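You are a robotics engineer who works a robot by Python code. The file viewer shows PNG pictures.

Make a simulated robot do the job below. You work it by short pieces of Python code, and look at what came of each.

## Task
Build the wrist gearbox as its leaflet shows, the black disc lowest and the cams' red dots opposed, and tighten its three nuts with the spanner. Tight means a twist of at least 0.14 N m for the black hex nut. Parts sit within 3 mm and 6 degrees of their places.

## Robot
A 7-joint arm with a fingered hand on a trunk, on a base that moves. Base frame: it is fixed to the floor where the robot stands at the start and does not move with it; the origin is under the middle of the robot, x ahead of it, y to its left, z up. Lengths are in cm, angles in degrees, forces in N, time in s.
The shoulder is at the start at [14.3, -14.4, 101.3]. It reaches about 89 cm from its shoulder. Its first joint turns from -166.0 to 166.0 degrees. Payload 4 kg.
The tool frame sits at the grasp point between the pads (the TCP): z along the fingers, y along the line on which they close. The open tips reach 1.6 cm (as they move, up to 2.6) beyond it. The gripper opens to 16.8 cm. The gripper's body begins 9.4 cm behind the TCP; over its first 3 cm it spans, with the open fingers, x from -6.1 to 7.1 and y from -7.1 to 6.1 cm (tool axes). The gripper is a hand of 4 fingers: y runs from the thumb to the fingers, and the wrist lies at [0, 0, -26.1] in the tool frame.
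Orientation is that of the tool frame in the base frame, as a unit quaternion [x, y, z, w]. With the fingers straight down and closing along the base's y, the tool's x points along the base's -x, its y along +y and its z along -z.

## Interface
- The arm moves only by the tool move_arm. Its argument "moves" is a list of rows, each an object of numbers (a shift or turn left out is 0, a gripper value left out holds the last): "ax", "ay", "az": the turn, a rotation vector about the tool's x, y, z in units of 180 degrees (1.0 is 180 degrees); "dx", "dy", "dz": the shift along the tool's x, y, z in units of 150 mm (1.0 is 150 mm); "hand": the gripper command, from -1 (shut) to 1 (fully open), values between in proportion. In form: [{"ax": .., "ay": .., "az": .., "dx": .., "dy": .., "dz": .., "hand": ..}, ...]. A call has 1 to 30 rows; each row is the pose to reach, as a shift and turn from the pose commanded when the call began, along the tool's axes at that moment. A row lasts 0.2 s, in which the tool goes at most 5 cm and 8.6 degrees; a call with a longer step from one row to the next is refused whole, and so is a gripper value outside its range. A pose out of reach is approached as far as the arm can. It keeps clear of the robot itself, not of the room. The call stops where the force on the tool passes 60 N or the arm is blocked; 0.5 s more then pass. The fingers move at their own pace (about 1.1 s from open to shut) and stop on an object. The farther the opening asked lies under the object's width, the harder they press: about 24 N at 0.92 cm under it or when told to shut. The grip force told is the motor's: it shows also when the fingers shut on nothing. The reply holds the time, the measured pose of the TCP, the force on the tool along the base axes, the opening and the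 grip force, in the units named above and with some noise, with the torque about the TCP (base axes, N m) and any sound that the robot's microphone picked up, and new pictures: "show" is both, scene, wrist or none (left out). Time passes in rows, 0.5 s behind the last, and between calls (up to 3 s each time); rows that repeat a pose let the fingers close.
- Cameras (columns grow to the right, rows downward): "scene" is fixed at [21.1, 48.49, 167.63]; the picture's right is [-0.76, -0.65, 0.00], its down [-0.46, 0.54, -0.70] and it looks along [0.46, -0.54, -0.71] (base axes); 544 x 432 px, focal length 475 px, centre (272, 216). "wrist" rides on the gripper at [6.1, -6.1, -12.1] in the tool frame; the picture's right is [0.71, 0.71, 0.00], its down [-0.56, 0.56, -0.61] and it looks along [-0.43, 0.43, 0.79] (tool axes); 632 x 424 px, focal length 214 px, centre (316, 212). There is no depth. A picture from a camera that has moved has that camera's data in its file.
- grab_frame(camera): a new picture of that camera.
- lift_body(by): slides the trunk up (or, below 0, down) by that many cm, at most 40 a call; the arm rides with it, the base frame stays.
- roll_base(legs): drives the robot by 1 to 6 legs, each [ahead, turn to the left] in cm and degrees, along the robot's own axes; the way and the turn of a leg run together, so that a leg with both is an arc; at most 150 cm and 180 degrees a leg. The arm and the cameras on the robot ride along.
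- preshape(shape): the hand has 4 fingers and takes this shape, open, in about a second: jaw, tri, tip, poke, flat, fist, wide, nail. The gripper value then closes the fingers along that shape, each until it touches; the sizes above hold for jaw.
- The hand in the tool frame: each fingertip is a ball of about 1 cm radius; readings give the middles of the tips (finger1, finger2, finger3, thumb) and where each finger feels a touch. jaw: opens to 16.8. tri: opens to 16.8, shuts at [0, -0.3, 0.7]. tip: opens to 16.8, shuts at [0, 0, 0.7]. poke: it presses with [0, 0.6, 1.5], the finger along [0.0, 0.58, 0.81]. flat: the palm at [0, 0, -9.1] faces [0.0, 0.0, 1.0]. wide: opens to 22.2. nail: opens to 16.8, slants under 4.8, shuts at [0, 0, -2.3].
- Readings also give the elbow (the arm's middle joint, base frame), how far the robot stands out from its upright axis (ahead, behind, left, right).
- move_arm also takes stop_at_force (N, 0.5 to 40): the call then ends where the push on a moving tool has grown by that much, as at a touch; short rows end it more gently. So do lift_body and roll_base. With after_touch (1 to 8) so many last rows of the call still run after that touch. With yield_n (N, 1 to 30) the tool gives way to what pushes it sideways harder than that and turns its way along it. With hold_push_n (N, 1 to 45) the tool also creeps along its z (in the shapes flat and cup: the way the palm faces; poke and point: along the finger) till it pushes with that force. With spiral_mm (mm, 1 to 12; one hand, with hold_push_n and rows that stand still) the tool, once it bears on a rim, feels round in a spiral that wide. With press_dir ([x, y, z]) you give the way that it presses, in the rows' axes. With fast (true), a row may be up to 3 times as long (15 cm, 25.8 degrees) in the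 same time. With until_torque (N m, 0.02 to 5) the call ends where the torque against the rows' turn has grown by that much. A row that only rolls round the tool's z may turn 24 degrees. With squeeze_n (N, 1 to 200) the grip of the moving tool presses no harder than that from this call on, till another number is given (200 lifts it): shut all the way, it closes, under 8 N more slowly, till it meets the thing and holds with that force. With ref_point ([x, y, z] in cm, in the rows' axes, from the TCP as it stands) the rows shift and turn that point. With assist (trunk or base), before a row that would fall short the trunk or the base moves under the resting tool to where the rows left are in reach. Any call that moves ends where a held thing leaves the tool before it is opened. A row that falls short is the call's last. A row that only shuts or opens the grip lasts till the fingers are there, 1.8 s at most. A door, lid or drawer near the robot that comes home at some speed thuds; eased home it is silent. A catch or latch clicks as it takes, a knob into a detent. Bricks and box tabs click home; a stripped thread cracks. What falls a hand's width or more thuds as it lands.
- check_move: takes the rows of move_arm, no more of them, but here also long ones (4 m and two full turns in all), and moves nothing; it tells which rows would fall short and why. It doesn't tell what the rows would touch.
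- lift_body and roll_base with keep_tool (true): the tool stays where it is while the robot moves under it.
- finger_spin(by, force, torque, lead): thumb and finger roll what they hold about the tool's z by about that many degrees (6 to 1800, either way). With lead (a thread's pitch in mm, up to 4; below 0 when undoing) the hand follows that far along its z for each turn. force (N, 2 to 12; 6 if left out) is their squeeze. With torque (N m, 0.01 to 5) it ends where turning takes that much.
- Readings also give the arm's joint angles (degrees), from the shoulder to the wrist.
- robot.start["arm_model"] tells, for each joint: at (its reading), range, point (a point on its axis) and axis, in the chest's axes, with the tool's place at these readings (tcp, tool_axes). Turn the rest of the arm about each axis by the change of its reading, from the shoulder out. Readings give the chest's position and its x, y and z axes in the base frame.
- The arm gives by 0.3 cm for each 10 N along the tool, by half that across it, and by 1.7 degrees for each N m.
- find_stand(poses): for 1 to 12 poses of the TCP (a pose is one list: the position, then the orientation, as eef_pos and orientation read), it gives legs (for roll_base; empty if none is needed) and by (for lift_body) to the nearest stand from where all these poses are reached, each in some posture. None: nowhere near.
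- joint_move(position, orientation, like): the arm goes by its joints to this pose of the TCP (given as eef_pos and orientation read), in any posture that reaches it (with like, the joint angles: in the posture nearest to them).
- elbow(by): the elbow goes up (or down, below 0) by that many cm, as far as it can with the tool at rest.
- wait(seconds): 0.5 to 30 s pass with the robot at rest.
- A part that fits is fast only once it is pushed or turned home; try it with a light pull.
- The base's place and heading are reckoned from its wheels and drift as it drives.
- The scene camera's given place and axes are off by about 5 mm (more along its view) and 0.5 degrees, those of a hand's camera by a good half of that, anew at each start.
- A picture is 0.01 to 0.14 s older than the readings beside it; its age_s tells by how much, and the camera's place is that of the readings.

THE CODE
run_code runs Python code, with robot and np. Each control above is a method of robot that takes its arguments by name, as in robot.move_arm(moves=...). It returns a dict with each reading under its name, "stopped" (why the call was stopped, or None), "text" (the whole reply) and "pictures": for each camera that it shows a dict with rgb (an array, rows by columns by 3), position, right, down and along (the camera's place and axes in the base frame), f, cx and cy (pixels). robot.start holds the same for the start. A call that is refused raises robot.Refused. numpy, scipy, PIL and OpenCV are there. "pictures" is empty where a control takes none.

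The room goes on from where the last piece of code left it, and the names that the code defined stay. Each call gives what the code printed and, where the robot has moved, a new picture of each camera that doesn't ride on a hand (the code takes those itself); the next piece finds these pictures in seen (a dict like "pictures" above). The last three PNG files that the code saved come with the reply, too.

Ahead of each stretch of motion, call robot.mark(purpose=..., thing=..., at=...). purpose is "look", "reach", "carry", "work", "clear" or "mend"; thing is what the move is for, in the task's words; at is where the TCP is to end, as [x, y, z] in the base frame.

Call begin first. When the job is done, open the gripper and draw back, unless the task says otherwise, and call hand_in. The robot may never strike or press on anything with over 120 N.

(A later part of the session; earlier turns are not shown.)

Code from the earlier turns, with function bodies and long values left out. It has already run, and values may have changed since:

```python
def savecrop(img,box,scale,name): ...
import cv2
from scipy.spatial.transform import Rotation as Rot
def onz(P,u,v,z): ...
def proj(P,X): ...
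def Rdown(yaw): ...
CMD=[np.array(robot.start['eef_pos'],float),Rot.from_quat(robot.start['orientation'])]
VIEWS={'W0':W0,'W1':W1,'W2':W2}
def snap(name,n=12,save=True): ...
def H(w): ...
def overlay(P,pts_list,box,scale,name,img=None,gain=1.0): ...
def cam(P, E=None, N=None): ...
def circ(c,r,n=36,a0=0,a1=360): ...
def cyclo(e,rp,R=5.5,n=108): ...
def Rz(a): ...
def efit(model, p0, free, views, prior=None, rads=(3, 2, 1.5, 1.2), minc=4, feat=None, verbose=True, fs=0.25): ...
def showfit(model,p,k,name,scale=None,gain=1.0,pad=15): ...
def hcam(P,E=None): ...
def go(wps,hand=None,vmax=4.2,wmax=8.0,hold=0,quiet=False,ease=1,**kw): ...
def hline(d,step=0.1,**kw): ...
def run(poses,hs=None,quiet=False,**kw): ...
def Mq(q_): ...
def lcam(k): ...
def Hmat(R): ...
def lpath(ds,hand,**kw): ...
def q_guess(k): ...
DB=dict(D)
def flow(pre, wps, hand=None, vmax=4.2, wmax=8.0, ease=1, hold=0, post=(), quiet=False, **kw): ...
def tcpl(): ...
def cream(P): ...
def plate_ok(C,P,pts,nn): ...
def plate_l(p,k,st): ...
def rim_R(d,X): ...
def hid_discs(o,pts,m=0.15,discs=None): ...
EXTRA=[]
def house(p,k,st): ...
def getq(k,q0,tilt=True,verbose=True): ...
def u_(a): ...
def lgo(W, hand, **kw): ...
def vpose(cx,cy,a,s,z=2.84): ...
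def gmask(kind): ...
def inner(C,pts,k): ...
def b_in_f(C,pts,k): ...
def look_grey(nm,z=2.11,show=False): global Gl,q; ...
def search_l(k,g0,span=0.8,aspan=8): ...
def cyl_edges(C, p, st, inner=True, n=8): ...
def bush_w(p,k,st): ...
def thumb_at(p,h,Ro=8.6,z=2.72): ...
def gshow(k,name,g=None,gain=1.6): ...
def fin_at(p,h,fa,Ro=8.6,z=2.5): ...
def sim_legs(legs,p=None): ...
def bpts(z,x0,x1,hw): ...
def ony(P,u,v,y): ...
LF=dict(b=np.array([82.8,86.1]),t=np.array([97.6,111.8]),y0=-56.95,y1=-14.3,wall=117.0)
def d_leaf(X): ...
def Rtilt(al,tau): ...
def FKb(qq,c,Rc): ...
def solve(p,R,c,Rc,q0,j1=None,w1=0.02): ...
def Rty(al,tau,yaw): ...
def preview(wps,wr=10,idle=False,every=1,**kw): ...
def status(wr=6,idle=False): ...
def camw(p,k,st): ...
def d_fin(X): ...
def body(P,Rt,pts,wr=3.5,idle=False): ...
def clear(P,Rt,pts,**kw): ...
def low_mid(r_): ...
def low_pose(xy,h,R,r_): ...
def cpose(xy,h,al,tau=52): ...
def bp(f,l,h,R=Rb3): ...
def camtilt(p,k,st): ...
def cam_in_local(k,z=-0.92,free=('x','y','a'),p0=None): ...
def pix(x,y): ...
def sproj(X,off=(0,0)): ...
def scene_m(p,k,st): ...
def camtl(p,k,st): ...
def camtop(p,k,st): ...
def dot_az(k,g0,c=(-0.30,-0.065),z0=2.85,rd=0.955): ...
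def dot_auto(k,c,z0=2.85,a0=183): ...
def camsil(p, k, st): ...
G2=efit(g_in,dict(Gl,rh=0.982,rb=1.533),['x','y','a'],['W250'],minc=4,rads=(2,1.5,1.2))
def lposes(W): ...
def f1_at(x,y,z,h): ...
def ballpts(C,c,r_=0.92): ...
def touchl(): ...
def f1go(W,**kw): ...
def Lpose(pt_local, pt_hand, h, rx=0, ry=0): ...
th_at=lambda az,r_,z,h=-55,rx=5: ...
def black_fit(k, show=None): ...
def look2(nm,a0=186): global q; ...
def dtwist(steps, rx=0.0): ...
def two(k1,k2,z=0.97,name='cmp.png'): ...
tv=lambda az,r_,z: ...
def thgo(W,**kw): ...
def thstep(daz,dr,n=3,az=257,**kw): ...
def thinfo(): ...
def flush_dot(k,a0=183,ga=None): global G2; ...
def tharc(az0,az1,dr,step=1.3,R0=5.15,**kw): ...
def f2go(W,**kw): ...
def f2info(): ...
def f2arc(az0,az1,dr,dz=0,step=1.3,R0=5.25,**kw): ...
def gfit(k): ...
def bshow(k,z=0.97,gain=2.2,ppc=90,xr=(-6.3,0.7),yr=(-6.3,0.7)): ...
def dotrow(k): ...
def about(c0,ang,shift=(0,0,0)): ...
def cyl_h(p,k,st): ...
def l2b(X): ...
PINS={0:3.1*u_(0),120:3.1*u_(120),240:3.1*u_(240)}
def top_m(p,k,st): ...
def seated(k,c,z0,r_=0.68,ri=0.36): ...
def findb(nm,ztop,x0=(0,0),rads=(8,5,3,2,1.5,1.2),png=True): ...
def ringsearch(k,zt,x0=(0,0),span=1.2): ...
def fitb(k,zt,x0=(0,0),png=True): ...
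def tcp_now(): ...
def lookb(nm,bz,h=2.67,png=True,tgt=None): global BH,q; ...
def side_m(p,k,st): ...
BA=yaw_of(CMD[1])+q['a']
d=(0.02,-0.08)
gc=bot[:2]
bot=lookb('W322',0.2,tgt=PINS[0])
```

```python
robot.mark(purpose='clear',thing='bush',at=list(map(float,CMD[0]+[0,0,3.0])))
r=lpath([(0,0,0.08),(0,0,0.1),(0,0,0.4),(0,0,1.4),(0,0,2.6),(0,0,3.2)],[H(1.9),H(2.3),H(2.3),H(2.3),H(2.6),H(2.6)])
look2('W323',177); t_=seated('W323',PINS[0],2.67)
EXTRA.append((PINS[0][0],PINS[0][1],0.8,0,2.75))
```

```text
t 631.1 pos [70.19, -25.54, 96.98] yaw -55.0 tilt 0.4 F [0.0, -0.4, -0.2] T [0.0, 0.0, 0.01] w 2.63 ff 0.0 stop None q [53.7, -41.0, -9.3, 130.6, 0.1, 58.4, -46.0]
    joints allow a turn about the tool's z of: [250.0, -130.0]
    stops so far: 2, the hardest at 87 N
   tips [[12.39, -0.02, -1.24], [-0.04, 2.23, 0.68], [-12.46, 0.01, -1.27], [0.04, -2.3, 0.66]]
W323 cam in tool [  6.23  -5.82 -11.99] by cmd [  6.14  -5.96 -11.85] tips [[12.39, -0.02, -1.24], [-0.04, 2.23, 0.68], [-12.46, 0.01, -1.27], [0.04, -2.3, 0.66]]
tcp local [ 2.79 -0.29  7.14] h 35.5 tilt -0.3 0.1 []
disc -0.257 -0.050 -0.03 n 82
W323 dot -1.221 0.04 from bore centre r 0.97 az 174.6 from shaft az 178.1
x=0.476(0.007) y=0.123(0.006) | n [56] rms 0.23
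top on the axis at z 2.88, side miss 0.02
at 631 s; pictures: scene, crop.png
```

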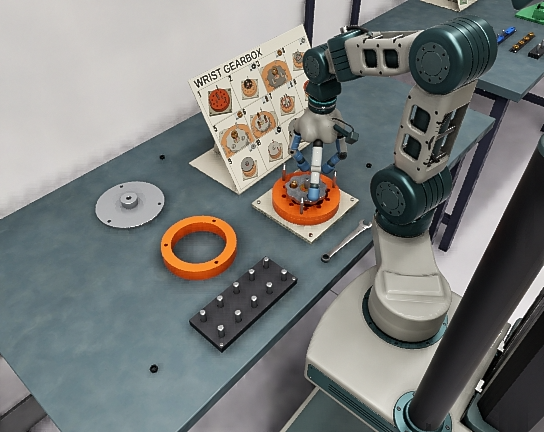

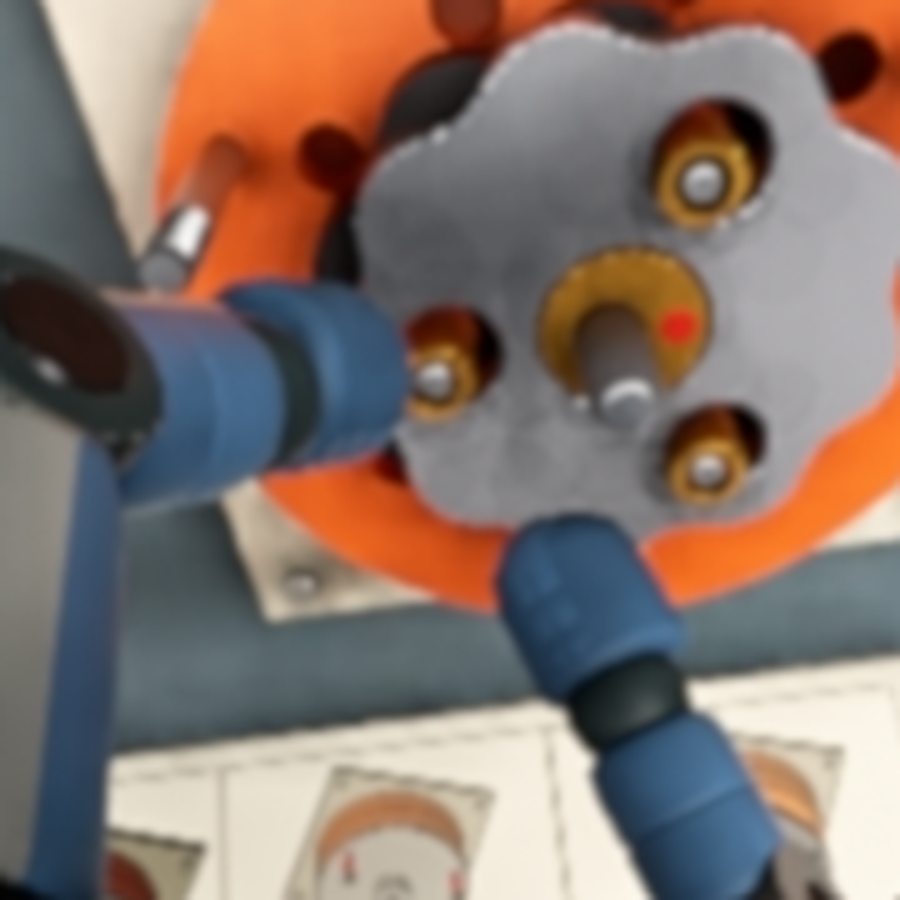

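```python
def outline(g,n=1440):
    o=cyclo(g['e'],g['rp'],5.5,n)[0]; return o@Rz(g['a']+g['ph']).T+[g['x'],g['y'],0]
HOLE={i:5.5*u_(36*i) for i in range(10)}
for nm,g in (('grey',G2),('black old',DB),('black new',dict(DB,x=0.24,y=-0.10,a=1.4))):
    o=outline(g); print(nm,[round(float(np.linalg.norm(o-HOLE[i],axis=1).min()),2) for i in range(10)],'Rmax %.2f'%np.hypot(o[:,0]-g['x'],o[:,1]-g['y']).max())
savecrop(VIEWS['W314']['rgb'],(195,0,405,200),6,'crop.png')
```

```text
grey [0.5, 0.53, 0.54, 0.55, 0.52, 0.46, 0.43, 0.43, 0.45, 0.48] Rmax 5.25
black old [0.53, 0.5, 0.47, 0.46, 0.46, 0.47, 0.48, 0.5, 0.52, 0.53] Rmax 5.25
black new [0.51, 0.54, 0.55, 0.54, 0.52, 0.5, 0.48, 0.46, 0.45, 0.46] Rmax 5.25
at 631 s; pictures: crop.png
```

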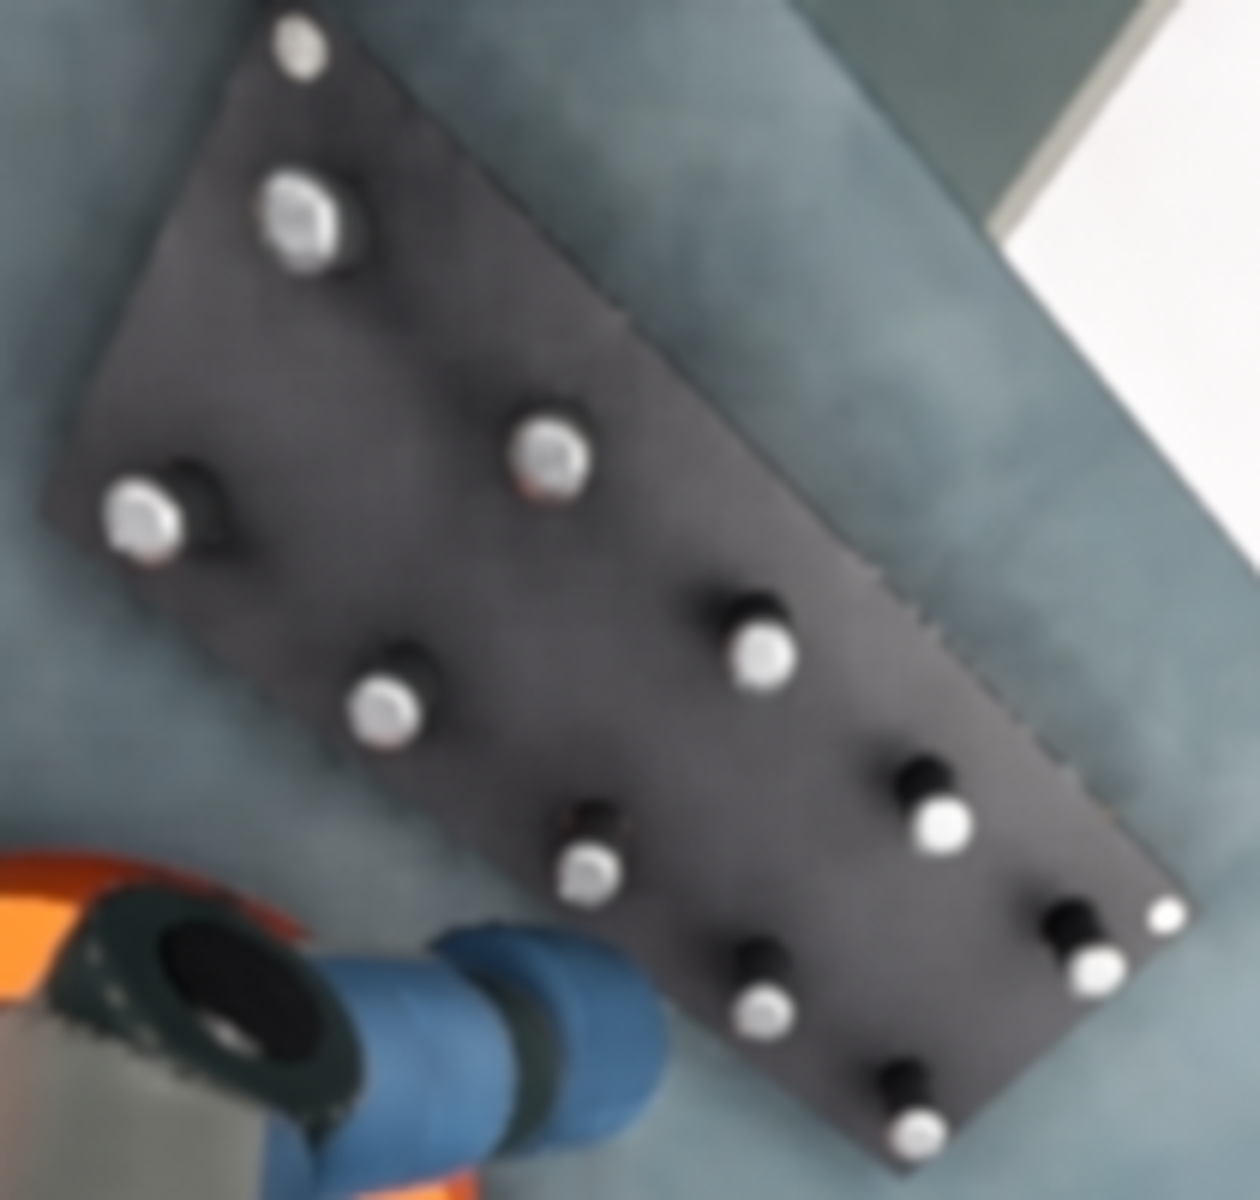

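```python
def outline(g,n=1440):
    o=cyclo(g['e'],g['rp'],5.5,n)[0]*g['sc']; return o@Rz(g['a']+g['ph']).T+[g['x'],g['y'],0]
for nm,g in (('grey',G2),('black new',dict(DB,x=0.24,y=-0.10,a=1.4))):
    o=outline(g); print(nm,[round(float(np.linalg.norm(o-HOLE[i],axis=1).min()),2) for i in range(10)])
C=cam(VIEWS['W314'])
def px(u,v): return 195+u/6-0.42,v/6-0.42
for top,base in (((1097,970),(1072,925)),((942,826),(923,783)),((918,1133),(903,1083)),((763,1012),(763,965)),((143,520),(190,500))):
    T=onz(C,*px(*top),89.9); B0=onz(C,*px(*base),89.9); v=B0-C['position']; s=(T[:2]-C['position'][:2])@v[:2]/(v[:2]@v[:2]); print(T.round(2),(C['position']+s*v).round(2))
for z in (87.0,87.5,88):
    print(z,[onz(C,*px(*c),z)[:2].round(2) for c in ((45,520),(905,1178),(1200,908),(300,48),(1166,916))])
```

```text
grey [0.73, 0.75, 0.75, 0.74, 0.72, 0.67, 0.62, 0.63, 0.66, 0.7]
black new [0.71, 0.73, 0.74, 0.75, 0.74, 0.73, 0.7, 0.66, 0.64, 0.65]
[58.76 17.56 89.9 ] [58.77 17.56 87.62]
[58.74 13.09 89.9 ] [58.77 13.08 87.27]
[63.76 17.52 89.9 ] [63.83 17.48 87.65]
[63.76 13.02 89.9 ] [63.71 13.06 87.63]
[63.63 -0.48 89.9 ] [63.62 -0.49 87.54]
87.0 [array([65.79, -2.48]), array([65.94, 19.76]), array([56.8, 19.7]), array([57.18, -1.97]), array([57.39, 19.28])]
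87.5 [array([65.59, -2.34]), array([65.74, 19.48]), array([56.77, 19.43]), array([57.14, -1.85]), array([57.35, 19.01])]
88 [array([65.39, -2.21]), array([65.54, 19.2 ]), array([56.74, 19.15]), array([57.11, -1.72]), array([57.31, 18.74])]
at 631 s; pictures: none, as the robot has not moved
```

```python
print(LF if not isinstance(LF,np.ndarray) else LF.round(1))
def fingers(op=1.35,idle=(10.6,0.0)):
    # sample spheres (centre, radius) in the hand frame
    S=[]
    def cap(pts,r0,tag):
        for a,b in zip(pts[:-1],pts[1:]):
            for s in np.linspace(0,1,8): S.append((np.array(a)*(1-s)+np.array(b)*s,r0,tag))
    for s in (-1,1):
        cap([(0,s*op,-0.65),(0,s*(op+2.0),2.3),(0,s*6.0,7.0)],1.1,'pinch'); S.append((np.array([0,s*(op-0.35),-1.55]),0.35,'nail'))
        cap([(s*idle[0],0,idle[1]),(s*(idle[0]-1.2),0,idle[1]+3.3),(s*7.0,0,8.5)],1.1,'idle')
    return S
OBS=[('stud',7.2*u_(a),0.4,5.15) for a in (90,210,330)]+[('shaft',np.zeros(3),0.5,4.55)]+[('bush',PINS[a],0.67,2.72) for a in PINS]
GO=outline(dict(G2),720)
def gaps(i,h,ztcp,pins=range(10),op=1.35,idle=(10.6,0.0),xy=None):
    S=fingers(op,idle); c=(HOLE[i] if xy is None else xy)+[0,0,ztcp]; P=np.array([s[0] for s in S])@Rz(h).T+c; r=np.array([s[1] for s in S]); tag=np.array([s[2] for s in S]); out={}
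    for nm,o,ro,zt in OBS+[('pin',HOLE[j],0.5,2.8) for j in pins if j!=i]:
        d=np.hypot(np.maximum(np.hypot(P[:,0]-o[0],P[:,1]-o[1])-ro,0),np.maximum(P[:,2]-zt,0))-r; j=d.argmin()
        if nm not in out or d[j]<out[nm][0]: out[nm]=(round(float(d[j]),2),str(tag[j]))
    v=P[:,:2]-[G2['x'],G2['y']]; ga=np.arctan2(GO[:,1]-G2['y'],GO[:,0]-G2['x']); so=np.argsort(ga); Ro_=np.interp(np.arctan2(v[:,1],v[:,0]),ga[so],np.hypot(GO[:,0]-G2['x'],GO[:,1]-G2['y'])[so],period=2*np.pi)
    lat=np.where(np.hypot(*v.T)<Ro_,0,np.linalg.norm(P[:,None,:2]-GO[None,:,:2],axis=2).min(1)); d=np.hypot(lat,np.maximum(P[:,2]-2.1,0))-np.where(r>1,0.95,r); j=d.argmin(); out['disc']=(round(float(d[j]),2),str(tag[j]))
    d=((14.6+(P[:,2]+3.72)*0.576)-P[:,1])*0.867-r; out['leaf']=(round(float(d.min()),2),'')
    return out
for i in range(10):
    print('hole',i,36*i)
    for dh in (-36,-24,-12,0,12,24,36):
        g1=gaps(i,36*i+dh,3.7); g2=gaps(i,36*i+dh,3.7,op=1.9,idle=(12.4,1.25))
        print('  %+d'%dh,{k:min(g1[k],g2[k]) for k in g1 if min(g1[k][0],g2[k][0])<0.5})
```

```text
{'b': array([82.8, 86.1]), 't': array([ 97.6, 111.8]), 'y0': -56.95, 'y1': -14.3, 'wall': 118.2}
hole 0 0
  -36 {'bush': (0.21, 'pinch'), 'pin': (0.09, 'pinch'), 'disc': (-0.08, 'nail')}
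  -24 {'bush': (0.49, 'pinch'), 'pin': (-0.1, 'pinch'), 'disc': (0.15, 'pinch')}
  -12 {'stud': (-0.03, 'pinch'), 'pin': (-0.1, 'pinch'), 'disc': (0.31, 'pinch')}
  +0 {'stud': (-0.72, 'pinch'), 'pin': (-0.2, 'idle'), 'disc': (0.49, 'pinch')}
  +12 {'stud': (-1.09, 'pinch'), 'pin': (-0.1, 'pinch'), 'disc': (0.33, 'pinch')}
  +24 {'stud': (-0.67, 'pinch'), 'bush': (0.49, 'pinch'), 'pin': (-0.1, 'pinch'), 'disc': (0.17, 'pinch')}
  +36 {'stud': (0.02, 'pinch'), 'bush': (0.21, 'pinch'), 'pin': (0.09, 'pinch'), 'disc': (-0.03, 'nail')}
hole 1 36
  -36 {'bush': (0.17, 'pinch'), 'pin': (0.09, 'pinch'), 'disc': (0.04, 'pinch')}
  -24 {'bush': (0.49, 'pinch'), 'pin': (-0.1, 'pinch'), 'disc': (0.17, 'pinch')}
  -12 {'stud': (0.4, 'idle'), 'pin': (-0.1, 'pinch'), 'disc': (0.41, 'pinch')}
  +0 {'stud': (-0.7, 'idle'), 'pin': (-0.2, 'idle'), 'disc': (0.37, 'pinch')}
  +12 {'pin': (-0.1, 'pinch'), 'disc': (0.2, 'pinch')}
  +24 {'pin': (-0.1, 'pinch'), 'disc': (0.04, 'nail')}
  +36 {'pin': (0.09, 'pinch'), 'disc': (-0.26, 'nail')}
hole 2 72
  -36 {'stud': (-1.1, 'pinch'), 'pin': (0.09, 'pinch'), 'disc': (-0.11, 'nail')}
  -24 {'stud': (-1.1, 'pinch'), 'pin': (-0.1, 'pinch'), 'disc': (0.06, 'pinch')}
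  -12 {'stud': (-0.64, 'pinch'), 'pin': (-0.1, 'pinch'), 'disc': (0.25, 'pinch')}
  +0 {'stud': (-0.15, 'pinch'), 'pin': (-0.2, 'idle'), 'disc': (0.24, 'pinch')}
  +12 {'stud': (0.28, 'pinch'), 'pin': (-0.1, 'pinch'), 'disc': (0.1, 'nail')}
  +24 {'pin': (-0.1, 'pinch'), 'disc': (-0.19, 'nail')}
  +36 {'stud': (0.11, 'idle'), 'pin': (0.09, 'pinch'), 'disc': (-0.3, 'nail')}
hole 3 108
  -36 {'stud': (0.11, 'idle'), 'pin': (0.09, 'pinch'), 'disc': (-0.3, 'nail')}
  -24 {'pin': (-0.1, 'pinch'), 'disc': (-0.13, 'nail')}
  -12 {'stud': (0.28, 'pinch'), 'pin': (-0.1, 'pinch'), 'disc': (0.13, 'pinch')}
  +0 {'stud': (-0.15, 'pinch'), 'pin': (-0.2, 'idle'), 'disc': (0.15, 'pinch')}
  +12 {'stud': (-0.64, 'pinch'), 'pin': (-0.1, 'pinch'), 'disc': (-0.07, 'nail')}
  +24 {'stud': (-1.1, 'pinch'), 'bush': (0.28, 'pinch'), 'pin': (-0.1, 'pinch'), 'disc': (-0.3, 'nail')}
  +36 {'stud': (-1.1, 'pinch'), 'bush': (-0.1, 'pinch'), 'pin': (0.09, 'pinch'), 'disc': (-0.3, 'nail')}
hole 4 144
  -36 {'bush': (-0.14, 'pinch'), 'pin': (0.09, 'pinch'), 'disc': (-0.3, 'nail')}
  -24 {'bush': (0.23, 'pinch'), 'pin': (-0.1, 'pinch'), 'disc': (-0.3, 'nail')}
  -12 {'pin': (-0.1, 'pinch'), 'disc': (-0.05, 'nail')}
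  +0 {'stud': (-0.7, 'idle'), 'pin': (-0.2, 'idle'), 'disc': (0.09, 'nail')}
  +12 {'stud': (0.4, 'idle'), 'pin': (-0.1, 'pinch'), 'disc': (-0.2, 'nail')}
  +24 {'pin': (-0.1, 'pinch'), 'disc': (-0.3, 'nail')}
  +36 {'pin': (0.09, 'pinch'), 'disc': (-0.3, 'nail')}
hole 5 180
  -36 {'stud': (0.02, 'pinch'), 'pin': (0.09, 'pinch'), 'disc': (-0.3, 'nail')}
  -24 {'stud': (-0.67, 'pinch'), 'pin': (-0.1, 'pinch'), 'disc': (-0.3, 'nail')}
  -12 {'stud': (-1.09, 'pinch'), 'pin': (-0.1, 'pinch'), 'disc': (-0.2, 'nail')}
  +0 {'stud': (-0.72, 'pinch'), 'pin': (-0.2, 'idle'), 'disc': (0.08, 'nail')}
  +12 {'stud': (-0.03, 'pinch'), 'pin': (-0.1, 'pinch'), 'disc': (-0.21, 'nail')}
  +24 {'pin': (-0.1, 'pinch'), 'disc': (-0.3, 'nail')}
  +36 {'pin': (0.09, 'pinch'), 'disc': (-0.3, 'nail')}
hole 6 216
  -36 {'stud': (-1.1, 'idle'), 'pin': (0.09, 'pinch'), 'disc': (-0.3, 'nail')}
  -24 {'pin': (-0.1, 'pinch'), 'disc': (-0.3, 'nail')}
  -12 {'pin': (-0.1, 'pinch'), 'disc': (-0.23, 'nail')}
  +0 {'stud': (0.26, 'pinch'), 'pin': (-0.2, 'idle'), 'disc': (0.02, 'nail')}
  +12 {'stud': (-0.01, 'pinch'), 'pin': (-0.1, 'pinch'), 'disc': (-0.12, 'nail')}
  +24 {'stud': (-0.29, 'pinch'), 'bush': (0.23, 'pinch'), 'pin': (-0.1, 'pinch'), 'disc': (-0.3, 'nail')}
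  +36 {'stud': (-0.6, 'pinch'), 'bush': (-0.14, 'pinch'), 'pin': (0.09, 'pinch'), 'disc': (-0.3, 'nail')}
hole 7 252
  -36 {'bush': (-0.1, 'pinch'), 'pin': (0.09, 'pinch'), 'disc': (-0.3, 'nail')}
  -24 {'bush': (0.28, 'pinch'), 'pin': (-0.1, 'pinch'), 'disc': (-0.3, 'nail')}
  -12 {'stud': (0.0, 'pinch'), 'pin': (-0.1, 'pinch'), 'disc': (-0.15, 'nail')}
  +0 {'stud': (-0.18, 'pinch'), 'pin': (-0.2, 'idle'), 'disc': (0.07, 'nail')}
  +12 {'stud': (-1.08, 'idle'), 'pin': (-0.1, 'pinch'), 'disc': (0.09, 'pinch')}
  +24 {'pin': (-0.1, 'pinch'), 'disc': (-0.22, 'nail')}
  +36 {'pin': (0.09, 'pinch'), 'disc': (-0.3, 'nail')}
hole 8 288
  -36 {'pin': (0.09, 'pinch'), 'disc': (-0.3, 'nail')}
  -24 {'pin': (-0.1, 'pinch'), 'disc': (-0.27, 'nail')}
  -12 {'stud': (-1.08, 'idle'), 'pin': (-0.1, 'pinch'), 'disc': (-0.0, 'nail')}
  +0 {'stud': (-0.18, 'pinch'), 'pin': (-0.2, 'idle'), 'disc': (0.19, 'pinch')}
  +12 {'stud': (0.0, 'pinch'), 'pin': (-0.1, 'pinch'), 'disc': (0.21, 'pinch')}
  +24 {'pin': (-0.1, 'pinch'), 'disc': (0.04, 'pinch')}
  +36 {'pin': (0.09, 'pinch'), 'disc': (-0.19, 'nail')}
hole 9 324
  -36 {'stud': (-0.6, 'pinch'), 'pin': (0.09, 'pinch'), 'disc': (-0.3, 'nail')}
  -24 {'stud': (-0.29, 'pinch'), 'pin': (-0.1, 'pinch'), 'disc': (-0.03, 'nail')}
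  -12 {'stud': (-0.01, 'pinch'), 'pin': (-0.1, 'pinch'), 'disc': (0.16, 'pinch')}
  +0 {'stud': (0.26, 'pinch'), 'pin': (-0.2, 'idle'), 'disc': (0.32, 'pinch')}
  +12 {'pin': (-0.1, 'pinch'), 'disc': (0.37, 'pinch')}
  +24 {'bush': (0.49, 'pinch'), 'pin': (-0.1, 'pinch'), 'disc': (0.15, 'pinch')}
  +36 {'stud': (-1.1, 'idle'), 'bush': (0.17, 'pinch'), 'pin': (0.09, 'pinch'), 'disc': (0.02, 'pinch')}
at 631 s; pictures: none, as the robot has not moved
```

```python
RACK=[np.array([x,-0.42+4.49*k,89.9]) for k in range(5) for x in (63.68,58.68)]
robot.mark(purpose='reach',thing='pin',at=[63.68,-0.42,89.9])
r=flow([],[(np.array([69.6,-22.5,98.2]),Rdown(-54)),(np.array([65.5,-8,97.6]),Rdown(-44)),(RACK[0]+[0,-0.5,4.2],Rdown(-40)),(RACK[0]+[0,0,2.6],Rdown(-40))],hand=H(2.5),vmax=4.6)
P=snap('W324',12); print(tcp_now()); savecrop(P['rgb'],(266,130,366,230),9,'crop.png')
```

```text
t 633.2 pos [63.7, -0.45, 92.36] yaw -39.9 tilt 0.3 F [-0.6, 0.2, -0.4] T [-0.01, -0.01, -0.02] w 2.63 ff 0.0 stop None q [41.1, -86.3, -7.4, 139.2, -0.3, 48.4, -3.0]
    joints allow a turn about the tool's z of: [170.0, -160.0]
    stops so far: 2, the hardest at 87 N
W324 cam in tool [  6.16  -6.06 -11.93] by cmd [  6.08  -6.02 -11.84] tips [[12.39, -0.02, -1.24], [-0.04, 2.23, 0.68], [-12.46, 0.01, -1.27], [0.04, -2.3, 0.66]]
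[63.73 -0.43 92.33]
at 633 s; pictures: scene, wrist.png, crop.png
```

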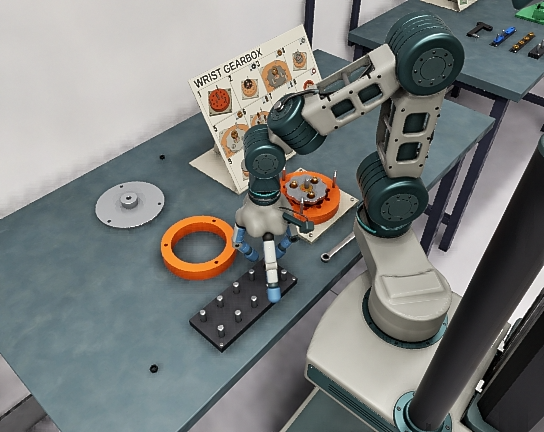

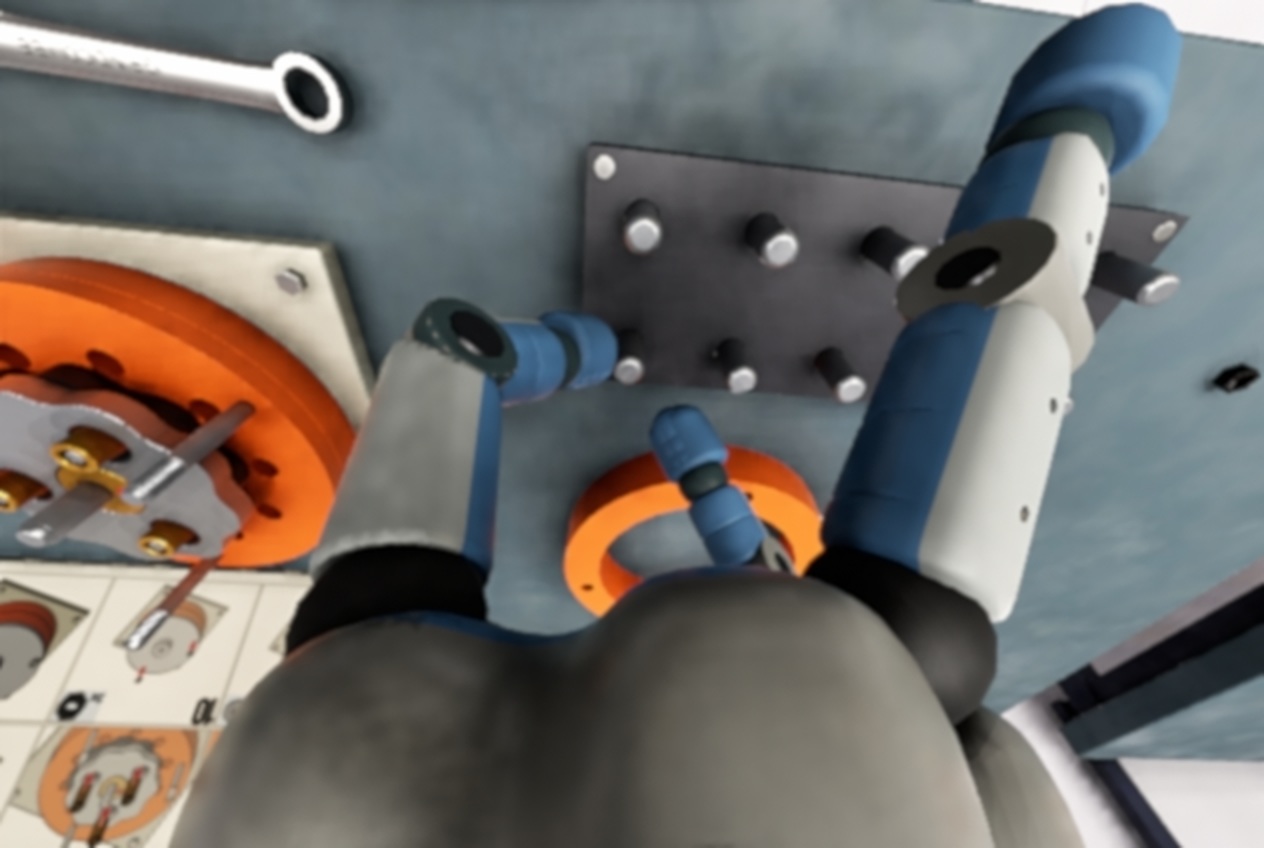

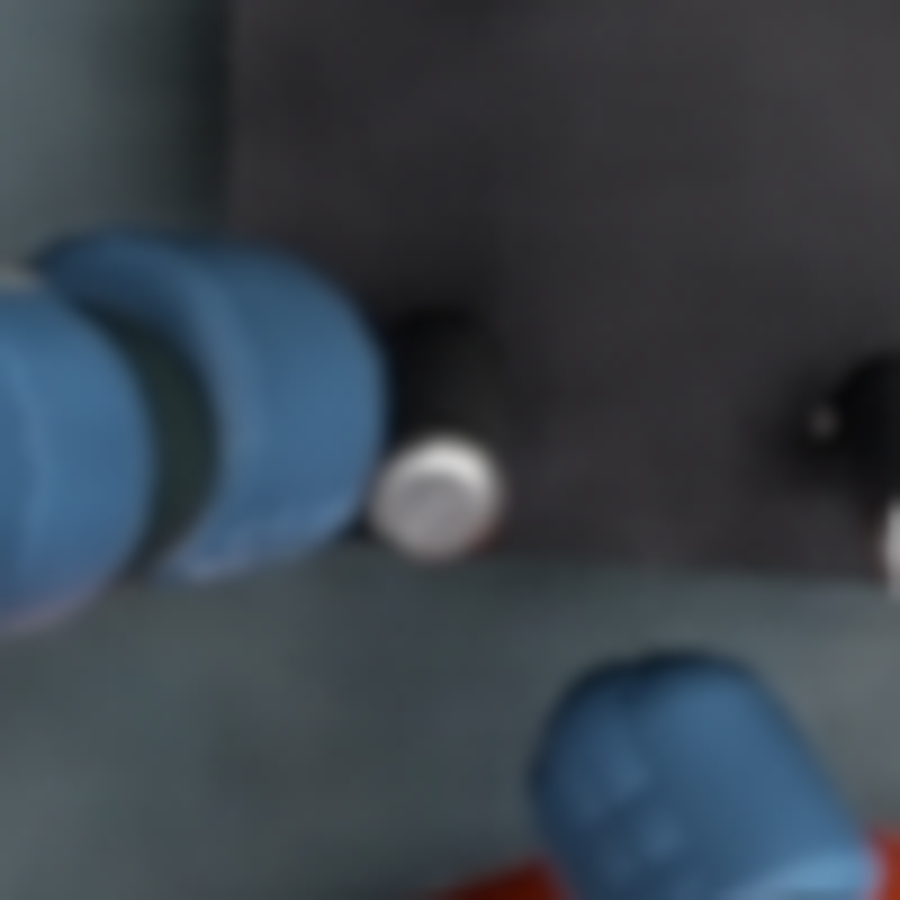

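```python
def pin_m(p,k,st):
    C=hcam(VIEWS[k]); o=circ((p['x'],p['y'],p['z']),p['r'],36); return C,o[0],o[1],np.ones(36,bool),1
def pinsearch(k,zt,x0=(0,0),span=0.9):
    C=hcam(VIEWS[k]); img=VIEWS[k]['rgb'].astype(np.float32); g=img.min(2)
    xs=np.arange(-span,span,0.05); X,Y=np.meshgrid(xs+x0[0],xs+x0[1]); c=np.stack([X,Y,np.full_like(X,zt)],-1); sc=0
    for r_,w in ((0.15,0.4),(0.38,0.8),(0.68,-1.0)):
        for a in np.arange(0,360,22.5):
            uv=proj(C,c+r_*u_(a)).astype(np.float32); sc=sc+w*cv2.remap(g,uv[...,0],uv[...,1],cv2.INTER_LINEAR)
    i=np.unravel_index(sc.argmax(),sc.shape); return X[i],Y[i]
def fitp(k,zt,x0=(0,0),png=False,verbose=True,span=0.9):
    x,y=pinsearch(k,zt,x0,span); t_=efit(pin_m,dict(x=x,y=y,z=zt,r=0.5),['x','y','r'],[k],rads=(1.5,1.2),feat=[0.45,0.35,0.35],verbose=verbose)
    if png: showfit(pin_m,t_,k,'fit.png',pad=25)
    return t_
def pose_of(k):
    P=VIEWS[k]; R=Rot.from_quat([P['cmd'][1].as_quat(),P['rd']['orientation']]).mean(); p=(np.array(P['rd']['eef_pos'])+P['position']-R.apply([6.13,-6.06,-12.0]))/2; return p,Hmat(R)
rays={}
for k,idx in (('W314',range(10)),('W324',(0,1,2,3,4))):
    p_,Hm=pose_of(k); C=hcam(VIEWS[k])
    for j in idx:
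        x=Hm.T@(RACK[j]-p_); t_=fitp(k,x[2],x[:2],verbose=False,span=0.6); X=np.array([t_['x'],t_['y'],t_['z']]); rays[k,j]=(C['position'],X-C['position'])
        print(k,j,(p_+Hm@X).round(2),'r %.2f'%t_['r'])
for j in range(5):
    A=[];B=[]
    for k in ('W314','W324'):
        p_,Hm=pose_of(k); o,v=rays[k,j]; o=p_+Hm@o; v=Hm@v; v/=np.linalg.norm(v); M_=np.eye(3)-np.outer(v,v); A.append(M_); B.append(M_@o)
    print(j,np.linalg.lstsq(np.vstack(A),np.concatenate(B),rcond=None)[0].round(2))
```

```text
W314 0 [63.68 -0.51 89.9 ] r 0.57
W314 1 [58.64 -0.39 89.9 ] r 0.53
W314 2 [63.72  4.05 89.9 ] r 0.58
W314 3 [58.71  4.1  89.9 ] r 0.57
W314 4 [63.75  8.57 89.9 ] r 0.57
W314 5 [58.68  8.59 89.9 ] r 0.51
W314 6 [63.79 13.06 89.9 ] r 0.57
W314 7 [58.73 13.11 89.9 ] r 0.50
W314 8 [63.81 17.58 89.9 ] r 0.57
W314 9 [58.77 17.62 89.9 ] r 0.50
W324 0 [63.75 -0.55 89.9 ] r 0.53
W324 1 [58.68 -0.48 89.9 ] r 0.47
W324 2 [63.78  3.99 89.9 ] r 0.53
W324 3 [58.75  4.03 89.9 ] r 0.49
W324 4 [63.83  8.48 89.9 ] r 0.55
0 [63.7  -0.53 89.94]
1 [58.71 -0.46 89.65]
2 [63.77  4.02 89.85]
3 [58.76  4.09 89.75]
4 [63.84  8.56 89.8 ]
at 633 s; pictures: none, as the robot has not moved
```

```python
ZP=89.87   # height of the bright rim of a pin in the rack
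b=fitp('W324',ZP-tcp_now()[2])
pg=CMD[0]+Hmat(CMD[1])@np.array([b['x']+0.02,b['y']-0.1,0]); pg[2]=89.95
r=go([(pg+[0,0,1.2],CMD[1]),(pg,CMD[1])],hand=None,vmax=1.4,quiet=True)
P=snap('W325',12,save=False); print(tcp_now()); b=fitp('W325',ZP-tcp_now()[2],png=True)
```

```text
x=0.125(0.008) y=-0.040(0.008) r=0.538(0.006) | n [36] rms 0.25
W325 cam in tool [  6.01  -5.87 -12.04] by cmd [  5.99  -6.1  -11.98] tips [[12.39, -0.02, -1.24], [-0.04, 2.23, 0.68], [-12.46, 0.01, -1.27], [0.04, -2.3, 0.66]]
[63.66 -0.75 89.88]
x=0.056(0.007) y=0.365(0.007) r=0.558(0.005) | n [36] rms 0.25
at 634 s; pictures: scene, fit.png
```

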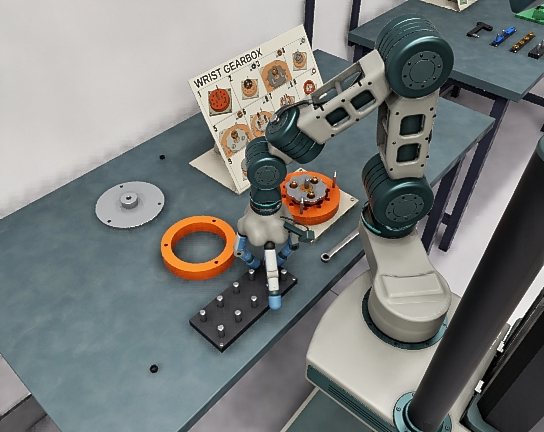

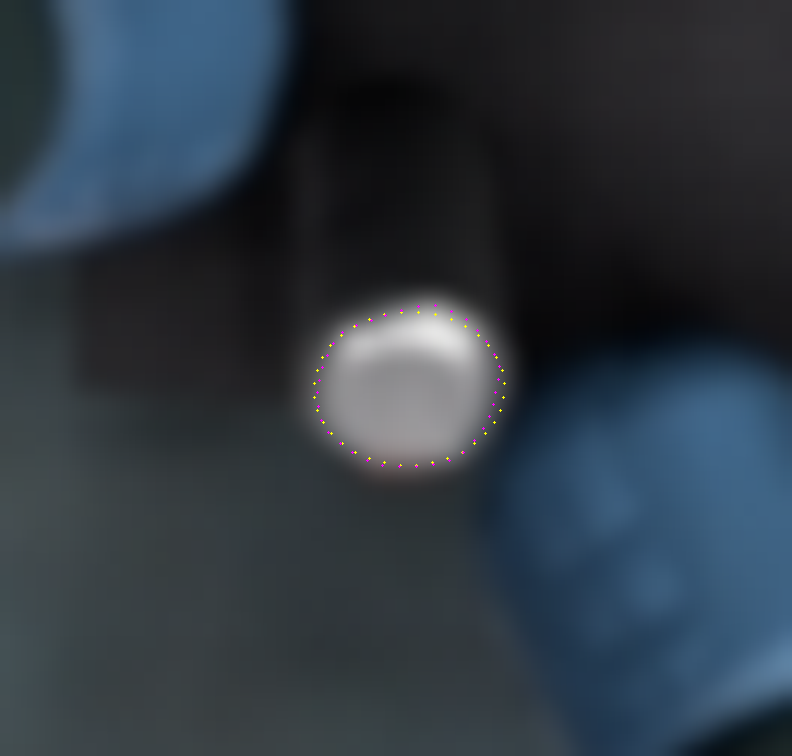

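```python
r=hline((0.07,0.2,0),step=0.12,hand=H(1.9),quiet=True)
P=snap('W326',12,save=False); print(tcp_now()); b=fitp('W326',ZP-tcp_now()[2])
if abs(b['x']+0.02)<0.09 and abs(b['y']-0.1)<0.2:
    r=run([(CMD[0].copy(),CMD[1])]*2,[-1,-1],squeeze_n=4)
    P=snap('W327',12,save=False); print(tcp_now()); b=fitp('W327',ZP-tcp_now()[2],png=True)
```

```text
W326 cam in tool [  6.21  -6.09 -11.92] by cmd [  6.19  -6.17 -11.82] tips [[12.39, -0.02, -1.24], [0.04, 1.64, 0.57], [-12.46, 0.01, -1.27], [-0.07, -1.78, 0.6]]
[63.8  -0.55 89.78]
x=0.006(0.008) y=-0.012(0.008) r=0.545(0.006) | n [36] rms 0.29
t 636.5 pos [63.79, -0.58, 89.81] yaw -39.9 tilt 0.2 F [-0.1, 0.8, -0.8] T [-0.02, 0.03, -0.01] w 0.83 ff 4.1 stop None q [44.6, -89.5, -1.7, 139.0, -0.4, 42.9, -3.3]
    mean force: [-0.08, -0.31, -0.02]
    touch: [-, [-0.02, 0.56, 0.6], -, [0.14, -0.64, 0.69]]
    joints allow a turn about the tool's z of: [170.0, -160.0]
    stops so far: 2, the hardest at 87 N
   tips [[11.29, -0.03, -0.24], [0.02, 1.45, 0.7], [-11.2, -0.07, -0.28], [-0.04, -1.3, 0.72]]
W327 cam in tool [  6.22  -6.09 -11.92] by cmd [  6.19  -6.2  -11.81] tips [[11.29, -0.03, -0.24], [0.02, 1.45, 0.7], [-11.2, -0.07, -0.28], [-0.04, -1.3, 0.72]]
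[63.78 -0.58 89.77]
x=0.025(0.008) y=0.352(0.008) r=0.521(0.006) | n [33] rms 0.27
at 636 s; pictures: scene, fit.png
```

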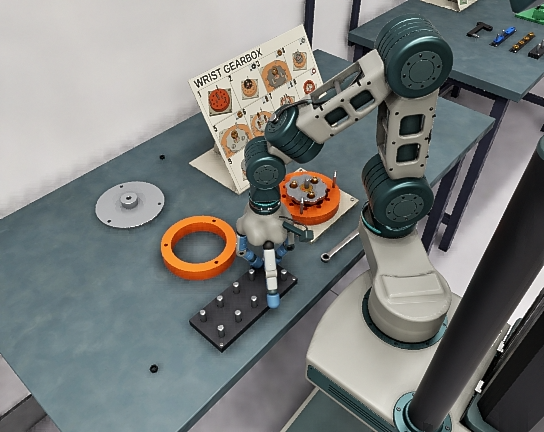

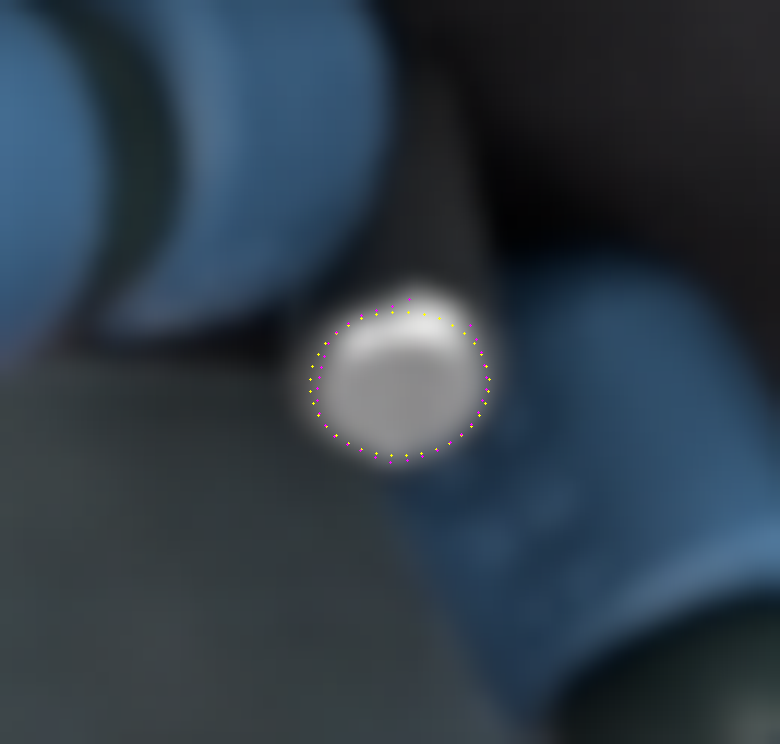

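```python
ph=l2b(HOLE[1]+[0,0,6.4]); print(ph); R1=Rdown(17+BA)
robot.mark(purpose='carry',thing='pin',at=list(map(float,ph-[0,0,2.7])))
p0=CMD[0].copy()
pre=[(p0+[0,0,0.6],CMD[1]),(p0+[0,0,1.6],CMD[1]),(p0+[0,0,3.2],CMD[1])]
wps=[(p0+[0.8,-3,8.0],Rdown(-44)),(np.array([66.8,-11,99.3]),Rdown(-55)),(ph+[-0.5,1.5,3.0],R1),(ph+[0,0,1.3],R1),(ph,R1)]
r=flow(pre,wps,hand=-1,vmax=4.4)
P=snap('W328',16); q=getq('W328',q_guess('W328')); print(tcpl()); savecrop(P['rgb'],(276,140,356,220),11,'crop.png')
```

```text
[ 73.83 -27.25  96.22]
t 639.5 pos [73.9, -27.31, 96.03] yaw -73.5 tilt 0.3 F [1.0, -0.7, 0.8] T [-0.02, 0.01, 0.01] w 0.83 ff 4.0 stop None q [70.9, -61.4, 8.1, 112.9, -0.2, 59.2, -24.1]
    touch: [-, [-0.02, 0.62, 0.58], -, [0.06, -0.53, 0.71]]
    joints allow a turn about the tool's z of: [210.0, -150.0]
    stops so far: 2, the hardest at 87 N
W328 cam in tool [  6.12  -6.16 -11.95] by cmd [  5.95  -6.09 -11.81] tips [[11.44, 0.03, -0.46], [0.02, 1.45, 0.7], [-10.73, 0.06, -0.06], [-0.02, -1.31, 0.66]]
x=-5.410(0.005) y=-1.804(0.004) z=-6.202(0.007) a=-17.000(0.043) tx=0.343(0.065) ty=-0.237(0.084) | n [130] rms 0.28
[4.66 3.35 6.17]
at 640 s; pictures: scene, wrist.png, crop.png
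```

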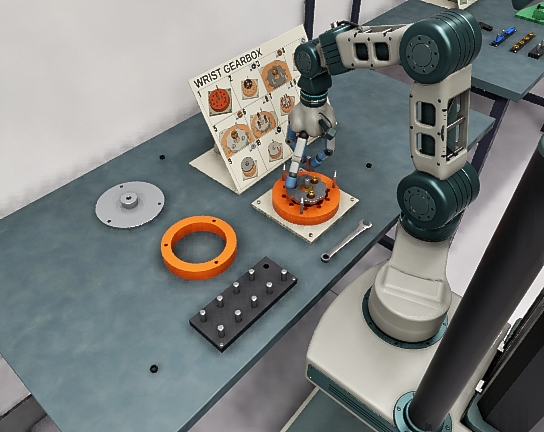

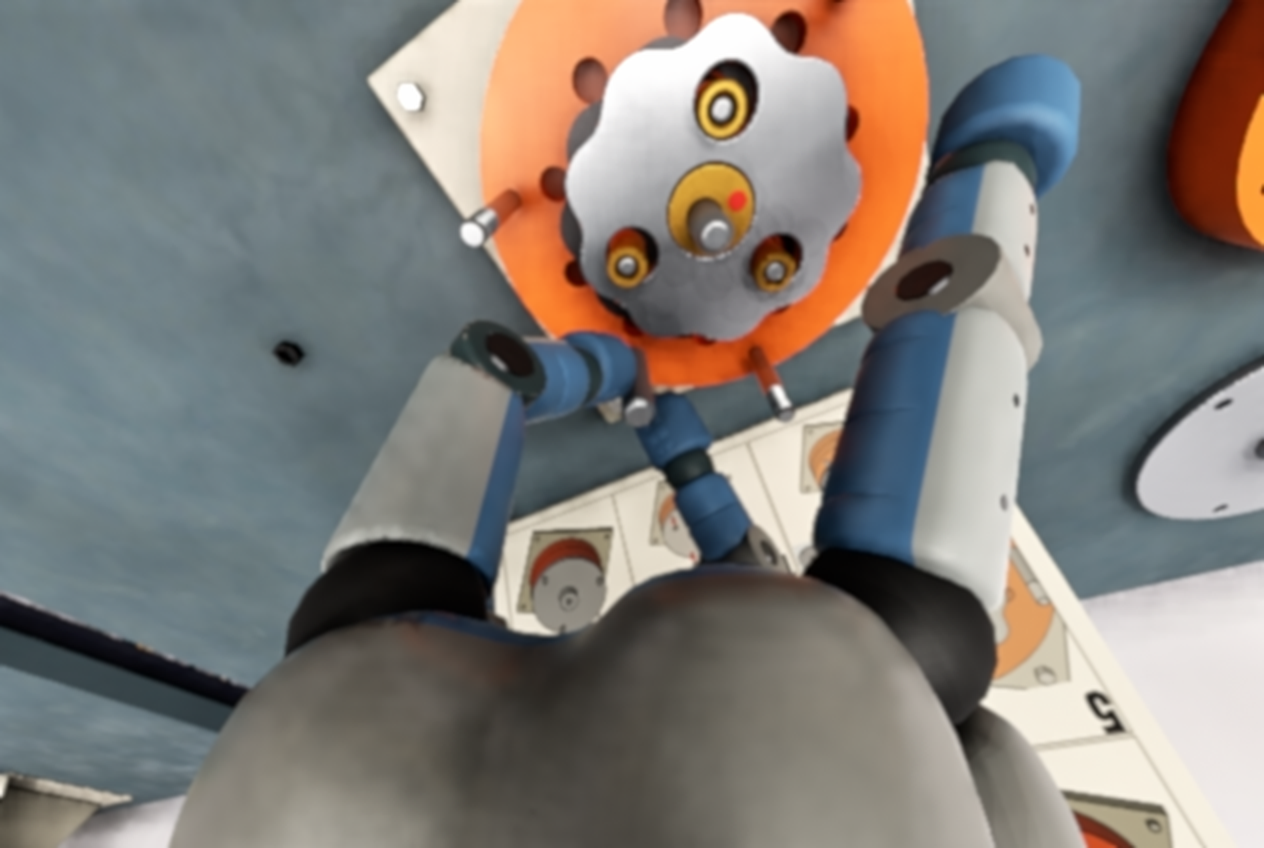

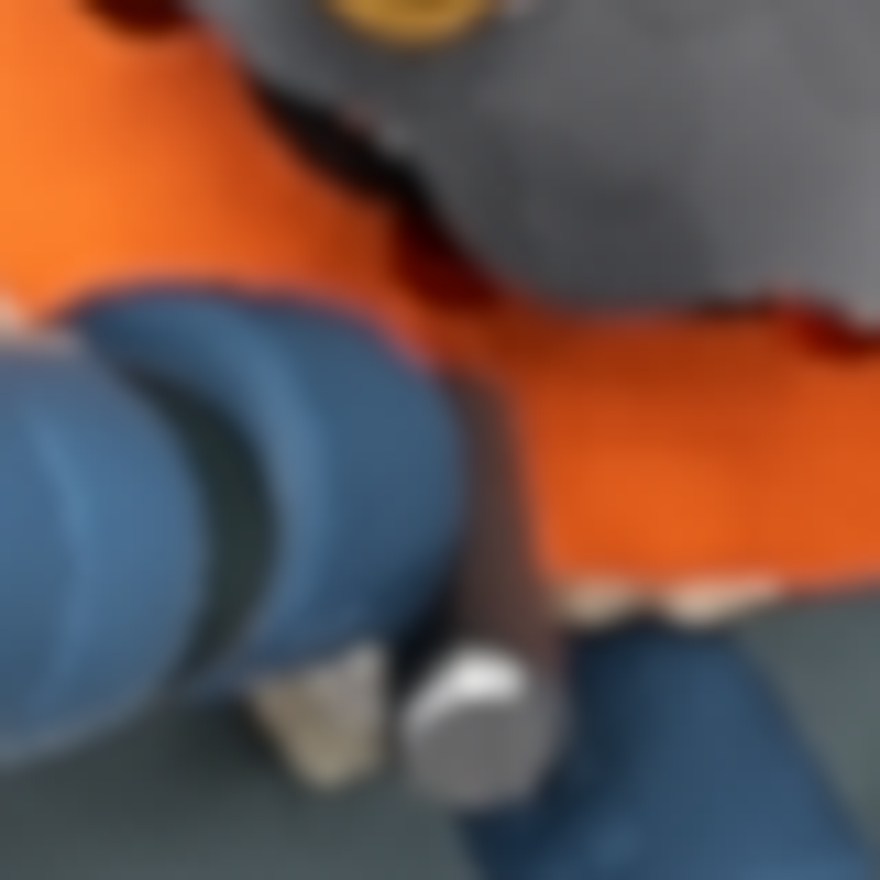

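```python
k='W328'
def pinfull(p,k,st):
    C=hcam(VIEWS[k]); pts,tan,s2=cyl_edges(C,p,None if st is None else st[0],inner=False,n=12)
    if st is None:
        ok=np.zeros(len(pts),bool); uv=proj(C,pts); ok[:24]=uv[:24,0]>uv[:24,0].mean(); ok[38:48]=uv[38:48,0]>uv[38:48,0].mean()+0.3
    else: ok=st[1]
    return C,pts,tan,ok,(s2,ok)
t_=fitp(k,0.1,(0,0.3))
pf=efit(pinfull,dict(x=t_['x'],y=t_['y'],z=0.1,r=0.5,h=3.5,tx=-5,ty=0),['tx','h'],[k],rads=(3,2,1.5,1.2))
C=hcam(VIEWS[k]); overlay(C,[proj(C,cyl_edges(C,pf,None,inner=False)[0]),proj(lcam(k),circ((HOLE[1][0],HOLE[1][1],0),0.565,24)[0])],(296,150,346,220),14,'crop.png',gain=1.3)
Mb=Rot.from_rotvec(np.radians([pf['tx'],pf['ty'],0])).as_matrix(); print(np.array([pf['x'],pf['y'],pf['z']])+Mb@[0,0,-pf['h']])
```

```text
x=-0.091(0.010) y=0.320(0.009) r=0.504(0.007) | n [27] rms 0.27
tx=-5.744(0.363) h=3.359(0.032) | n [15] rms 0.20
[-0.09 -0.02 -3.24]
at 640 s; pictures: crop.png
```

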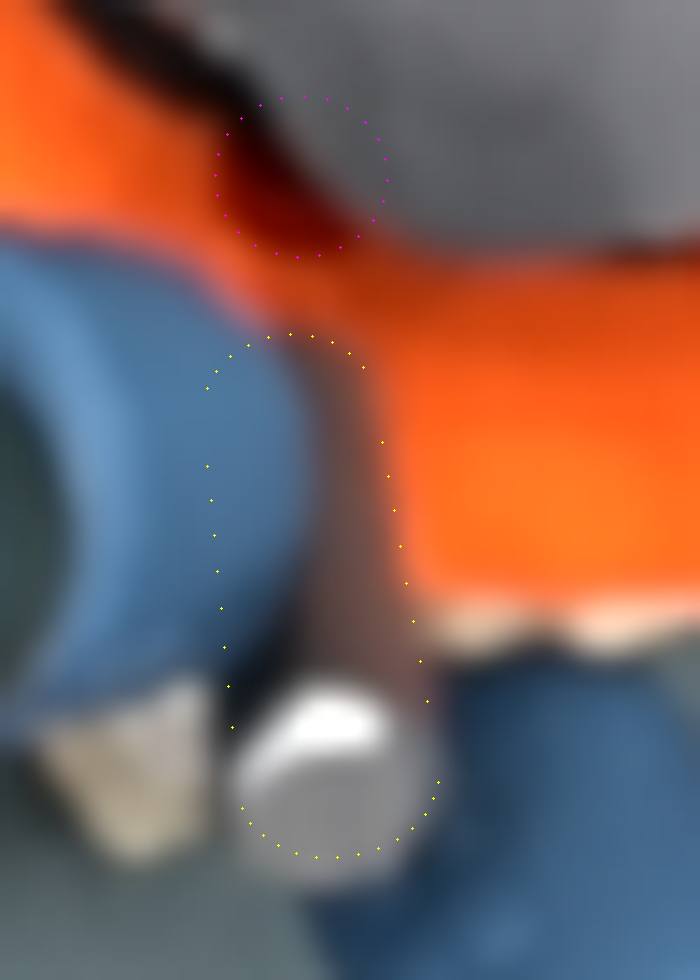

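```python
PB=np.array([-0.02,0.05,-3.55])
tg=Lpose(HOLE[1]+[0,0,0.5],PB,17,rx=6.0); mid_=Lpose(HOLE[1]+[0,0,2.2],PB,17,rx=5.0)
r=go([mid_,tg],hand=-1,vmax=0.8,wmax=5)
def lookp(nm,tgt,pb=None,top=None,png=True):
    global q
    pb=PB if pb is None else pb
    P=snap(nm,16,save=False); q=getq(nm,q_guess(nm),verbose=False); c=np.array([q['x'],q['y'],q['z']])
    bot=Mq(q).T@(pb-c); print('tcp local',tcpl().round(3),'h %.1f'%-q['a'],'tilt %.1f %.1f'%(q['tx'],q['ty']),'tip local',bot.round(3),'off',(bot-tgt)[:2].round(3))
    if png:
        C=hcam(P); L=[proj(C,cyl_edges(C,PF,None,inner=False)[0]),proj(lcam(nm),circ((tgt[0],tgt[1],0),0.565,24)[0])]
        overlay(C,L,(296,150,346,220),14,'crop.png',gain=1.3)
    return bot
PF=dict(x=-0.02,y=0.40,z=0.1,r=0.5,h=3.53,tx=-5.7,ty=0)
bot=lookp('W329',HOLE[1])
```

```text
t 640.8 pos [73.35, -27.25, 93.95] yaw -73.5 tilt 6.1 F [-0.2, 0.3, -0.4] T [0.01, 0.0, -0.01] w 0.93 ff 4.1 stop None q [74.7, -63.3, 6.1, 120.5, -4.0, 48.0, -23.1]
    touch: [-, [-0.02, 0.62, 0.46], -, [0.16, -0.6, 0.69]]
    joints allow a turn about the tool's z of: [200.0, -150.0]
    stops so far: 2, the hardest at 87 N
W329 cam in tool [  6.18  -6.02 -12.12] by cmd [  6.04  -6.   -12.05] tips [[11.44, 0.03, -0.46], [0.01, 1.33, 0.6], [-10.73, 0.06, -0.06], [0.04, -1.26, 0.67]]
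tcp local [4.57 2.78 4.1 ] h 17.0 tilt -5.9 0.0 tip local [4.43 3.17 0.57] off [-0.02 -0.06]
at 641 s; pictures: scene, crop.png
```

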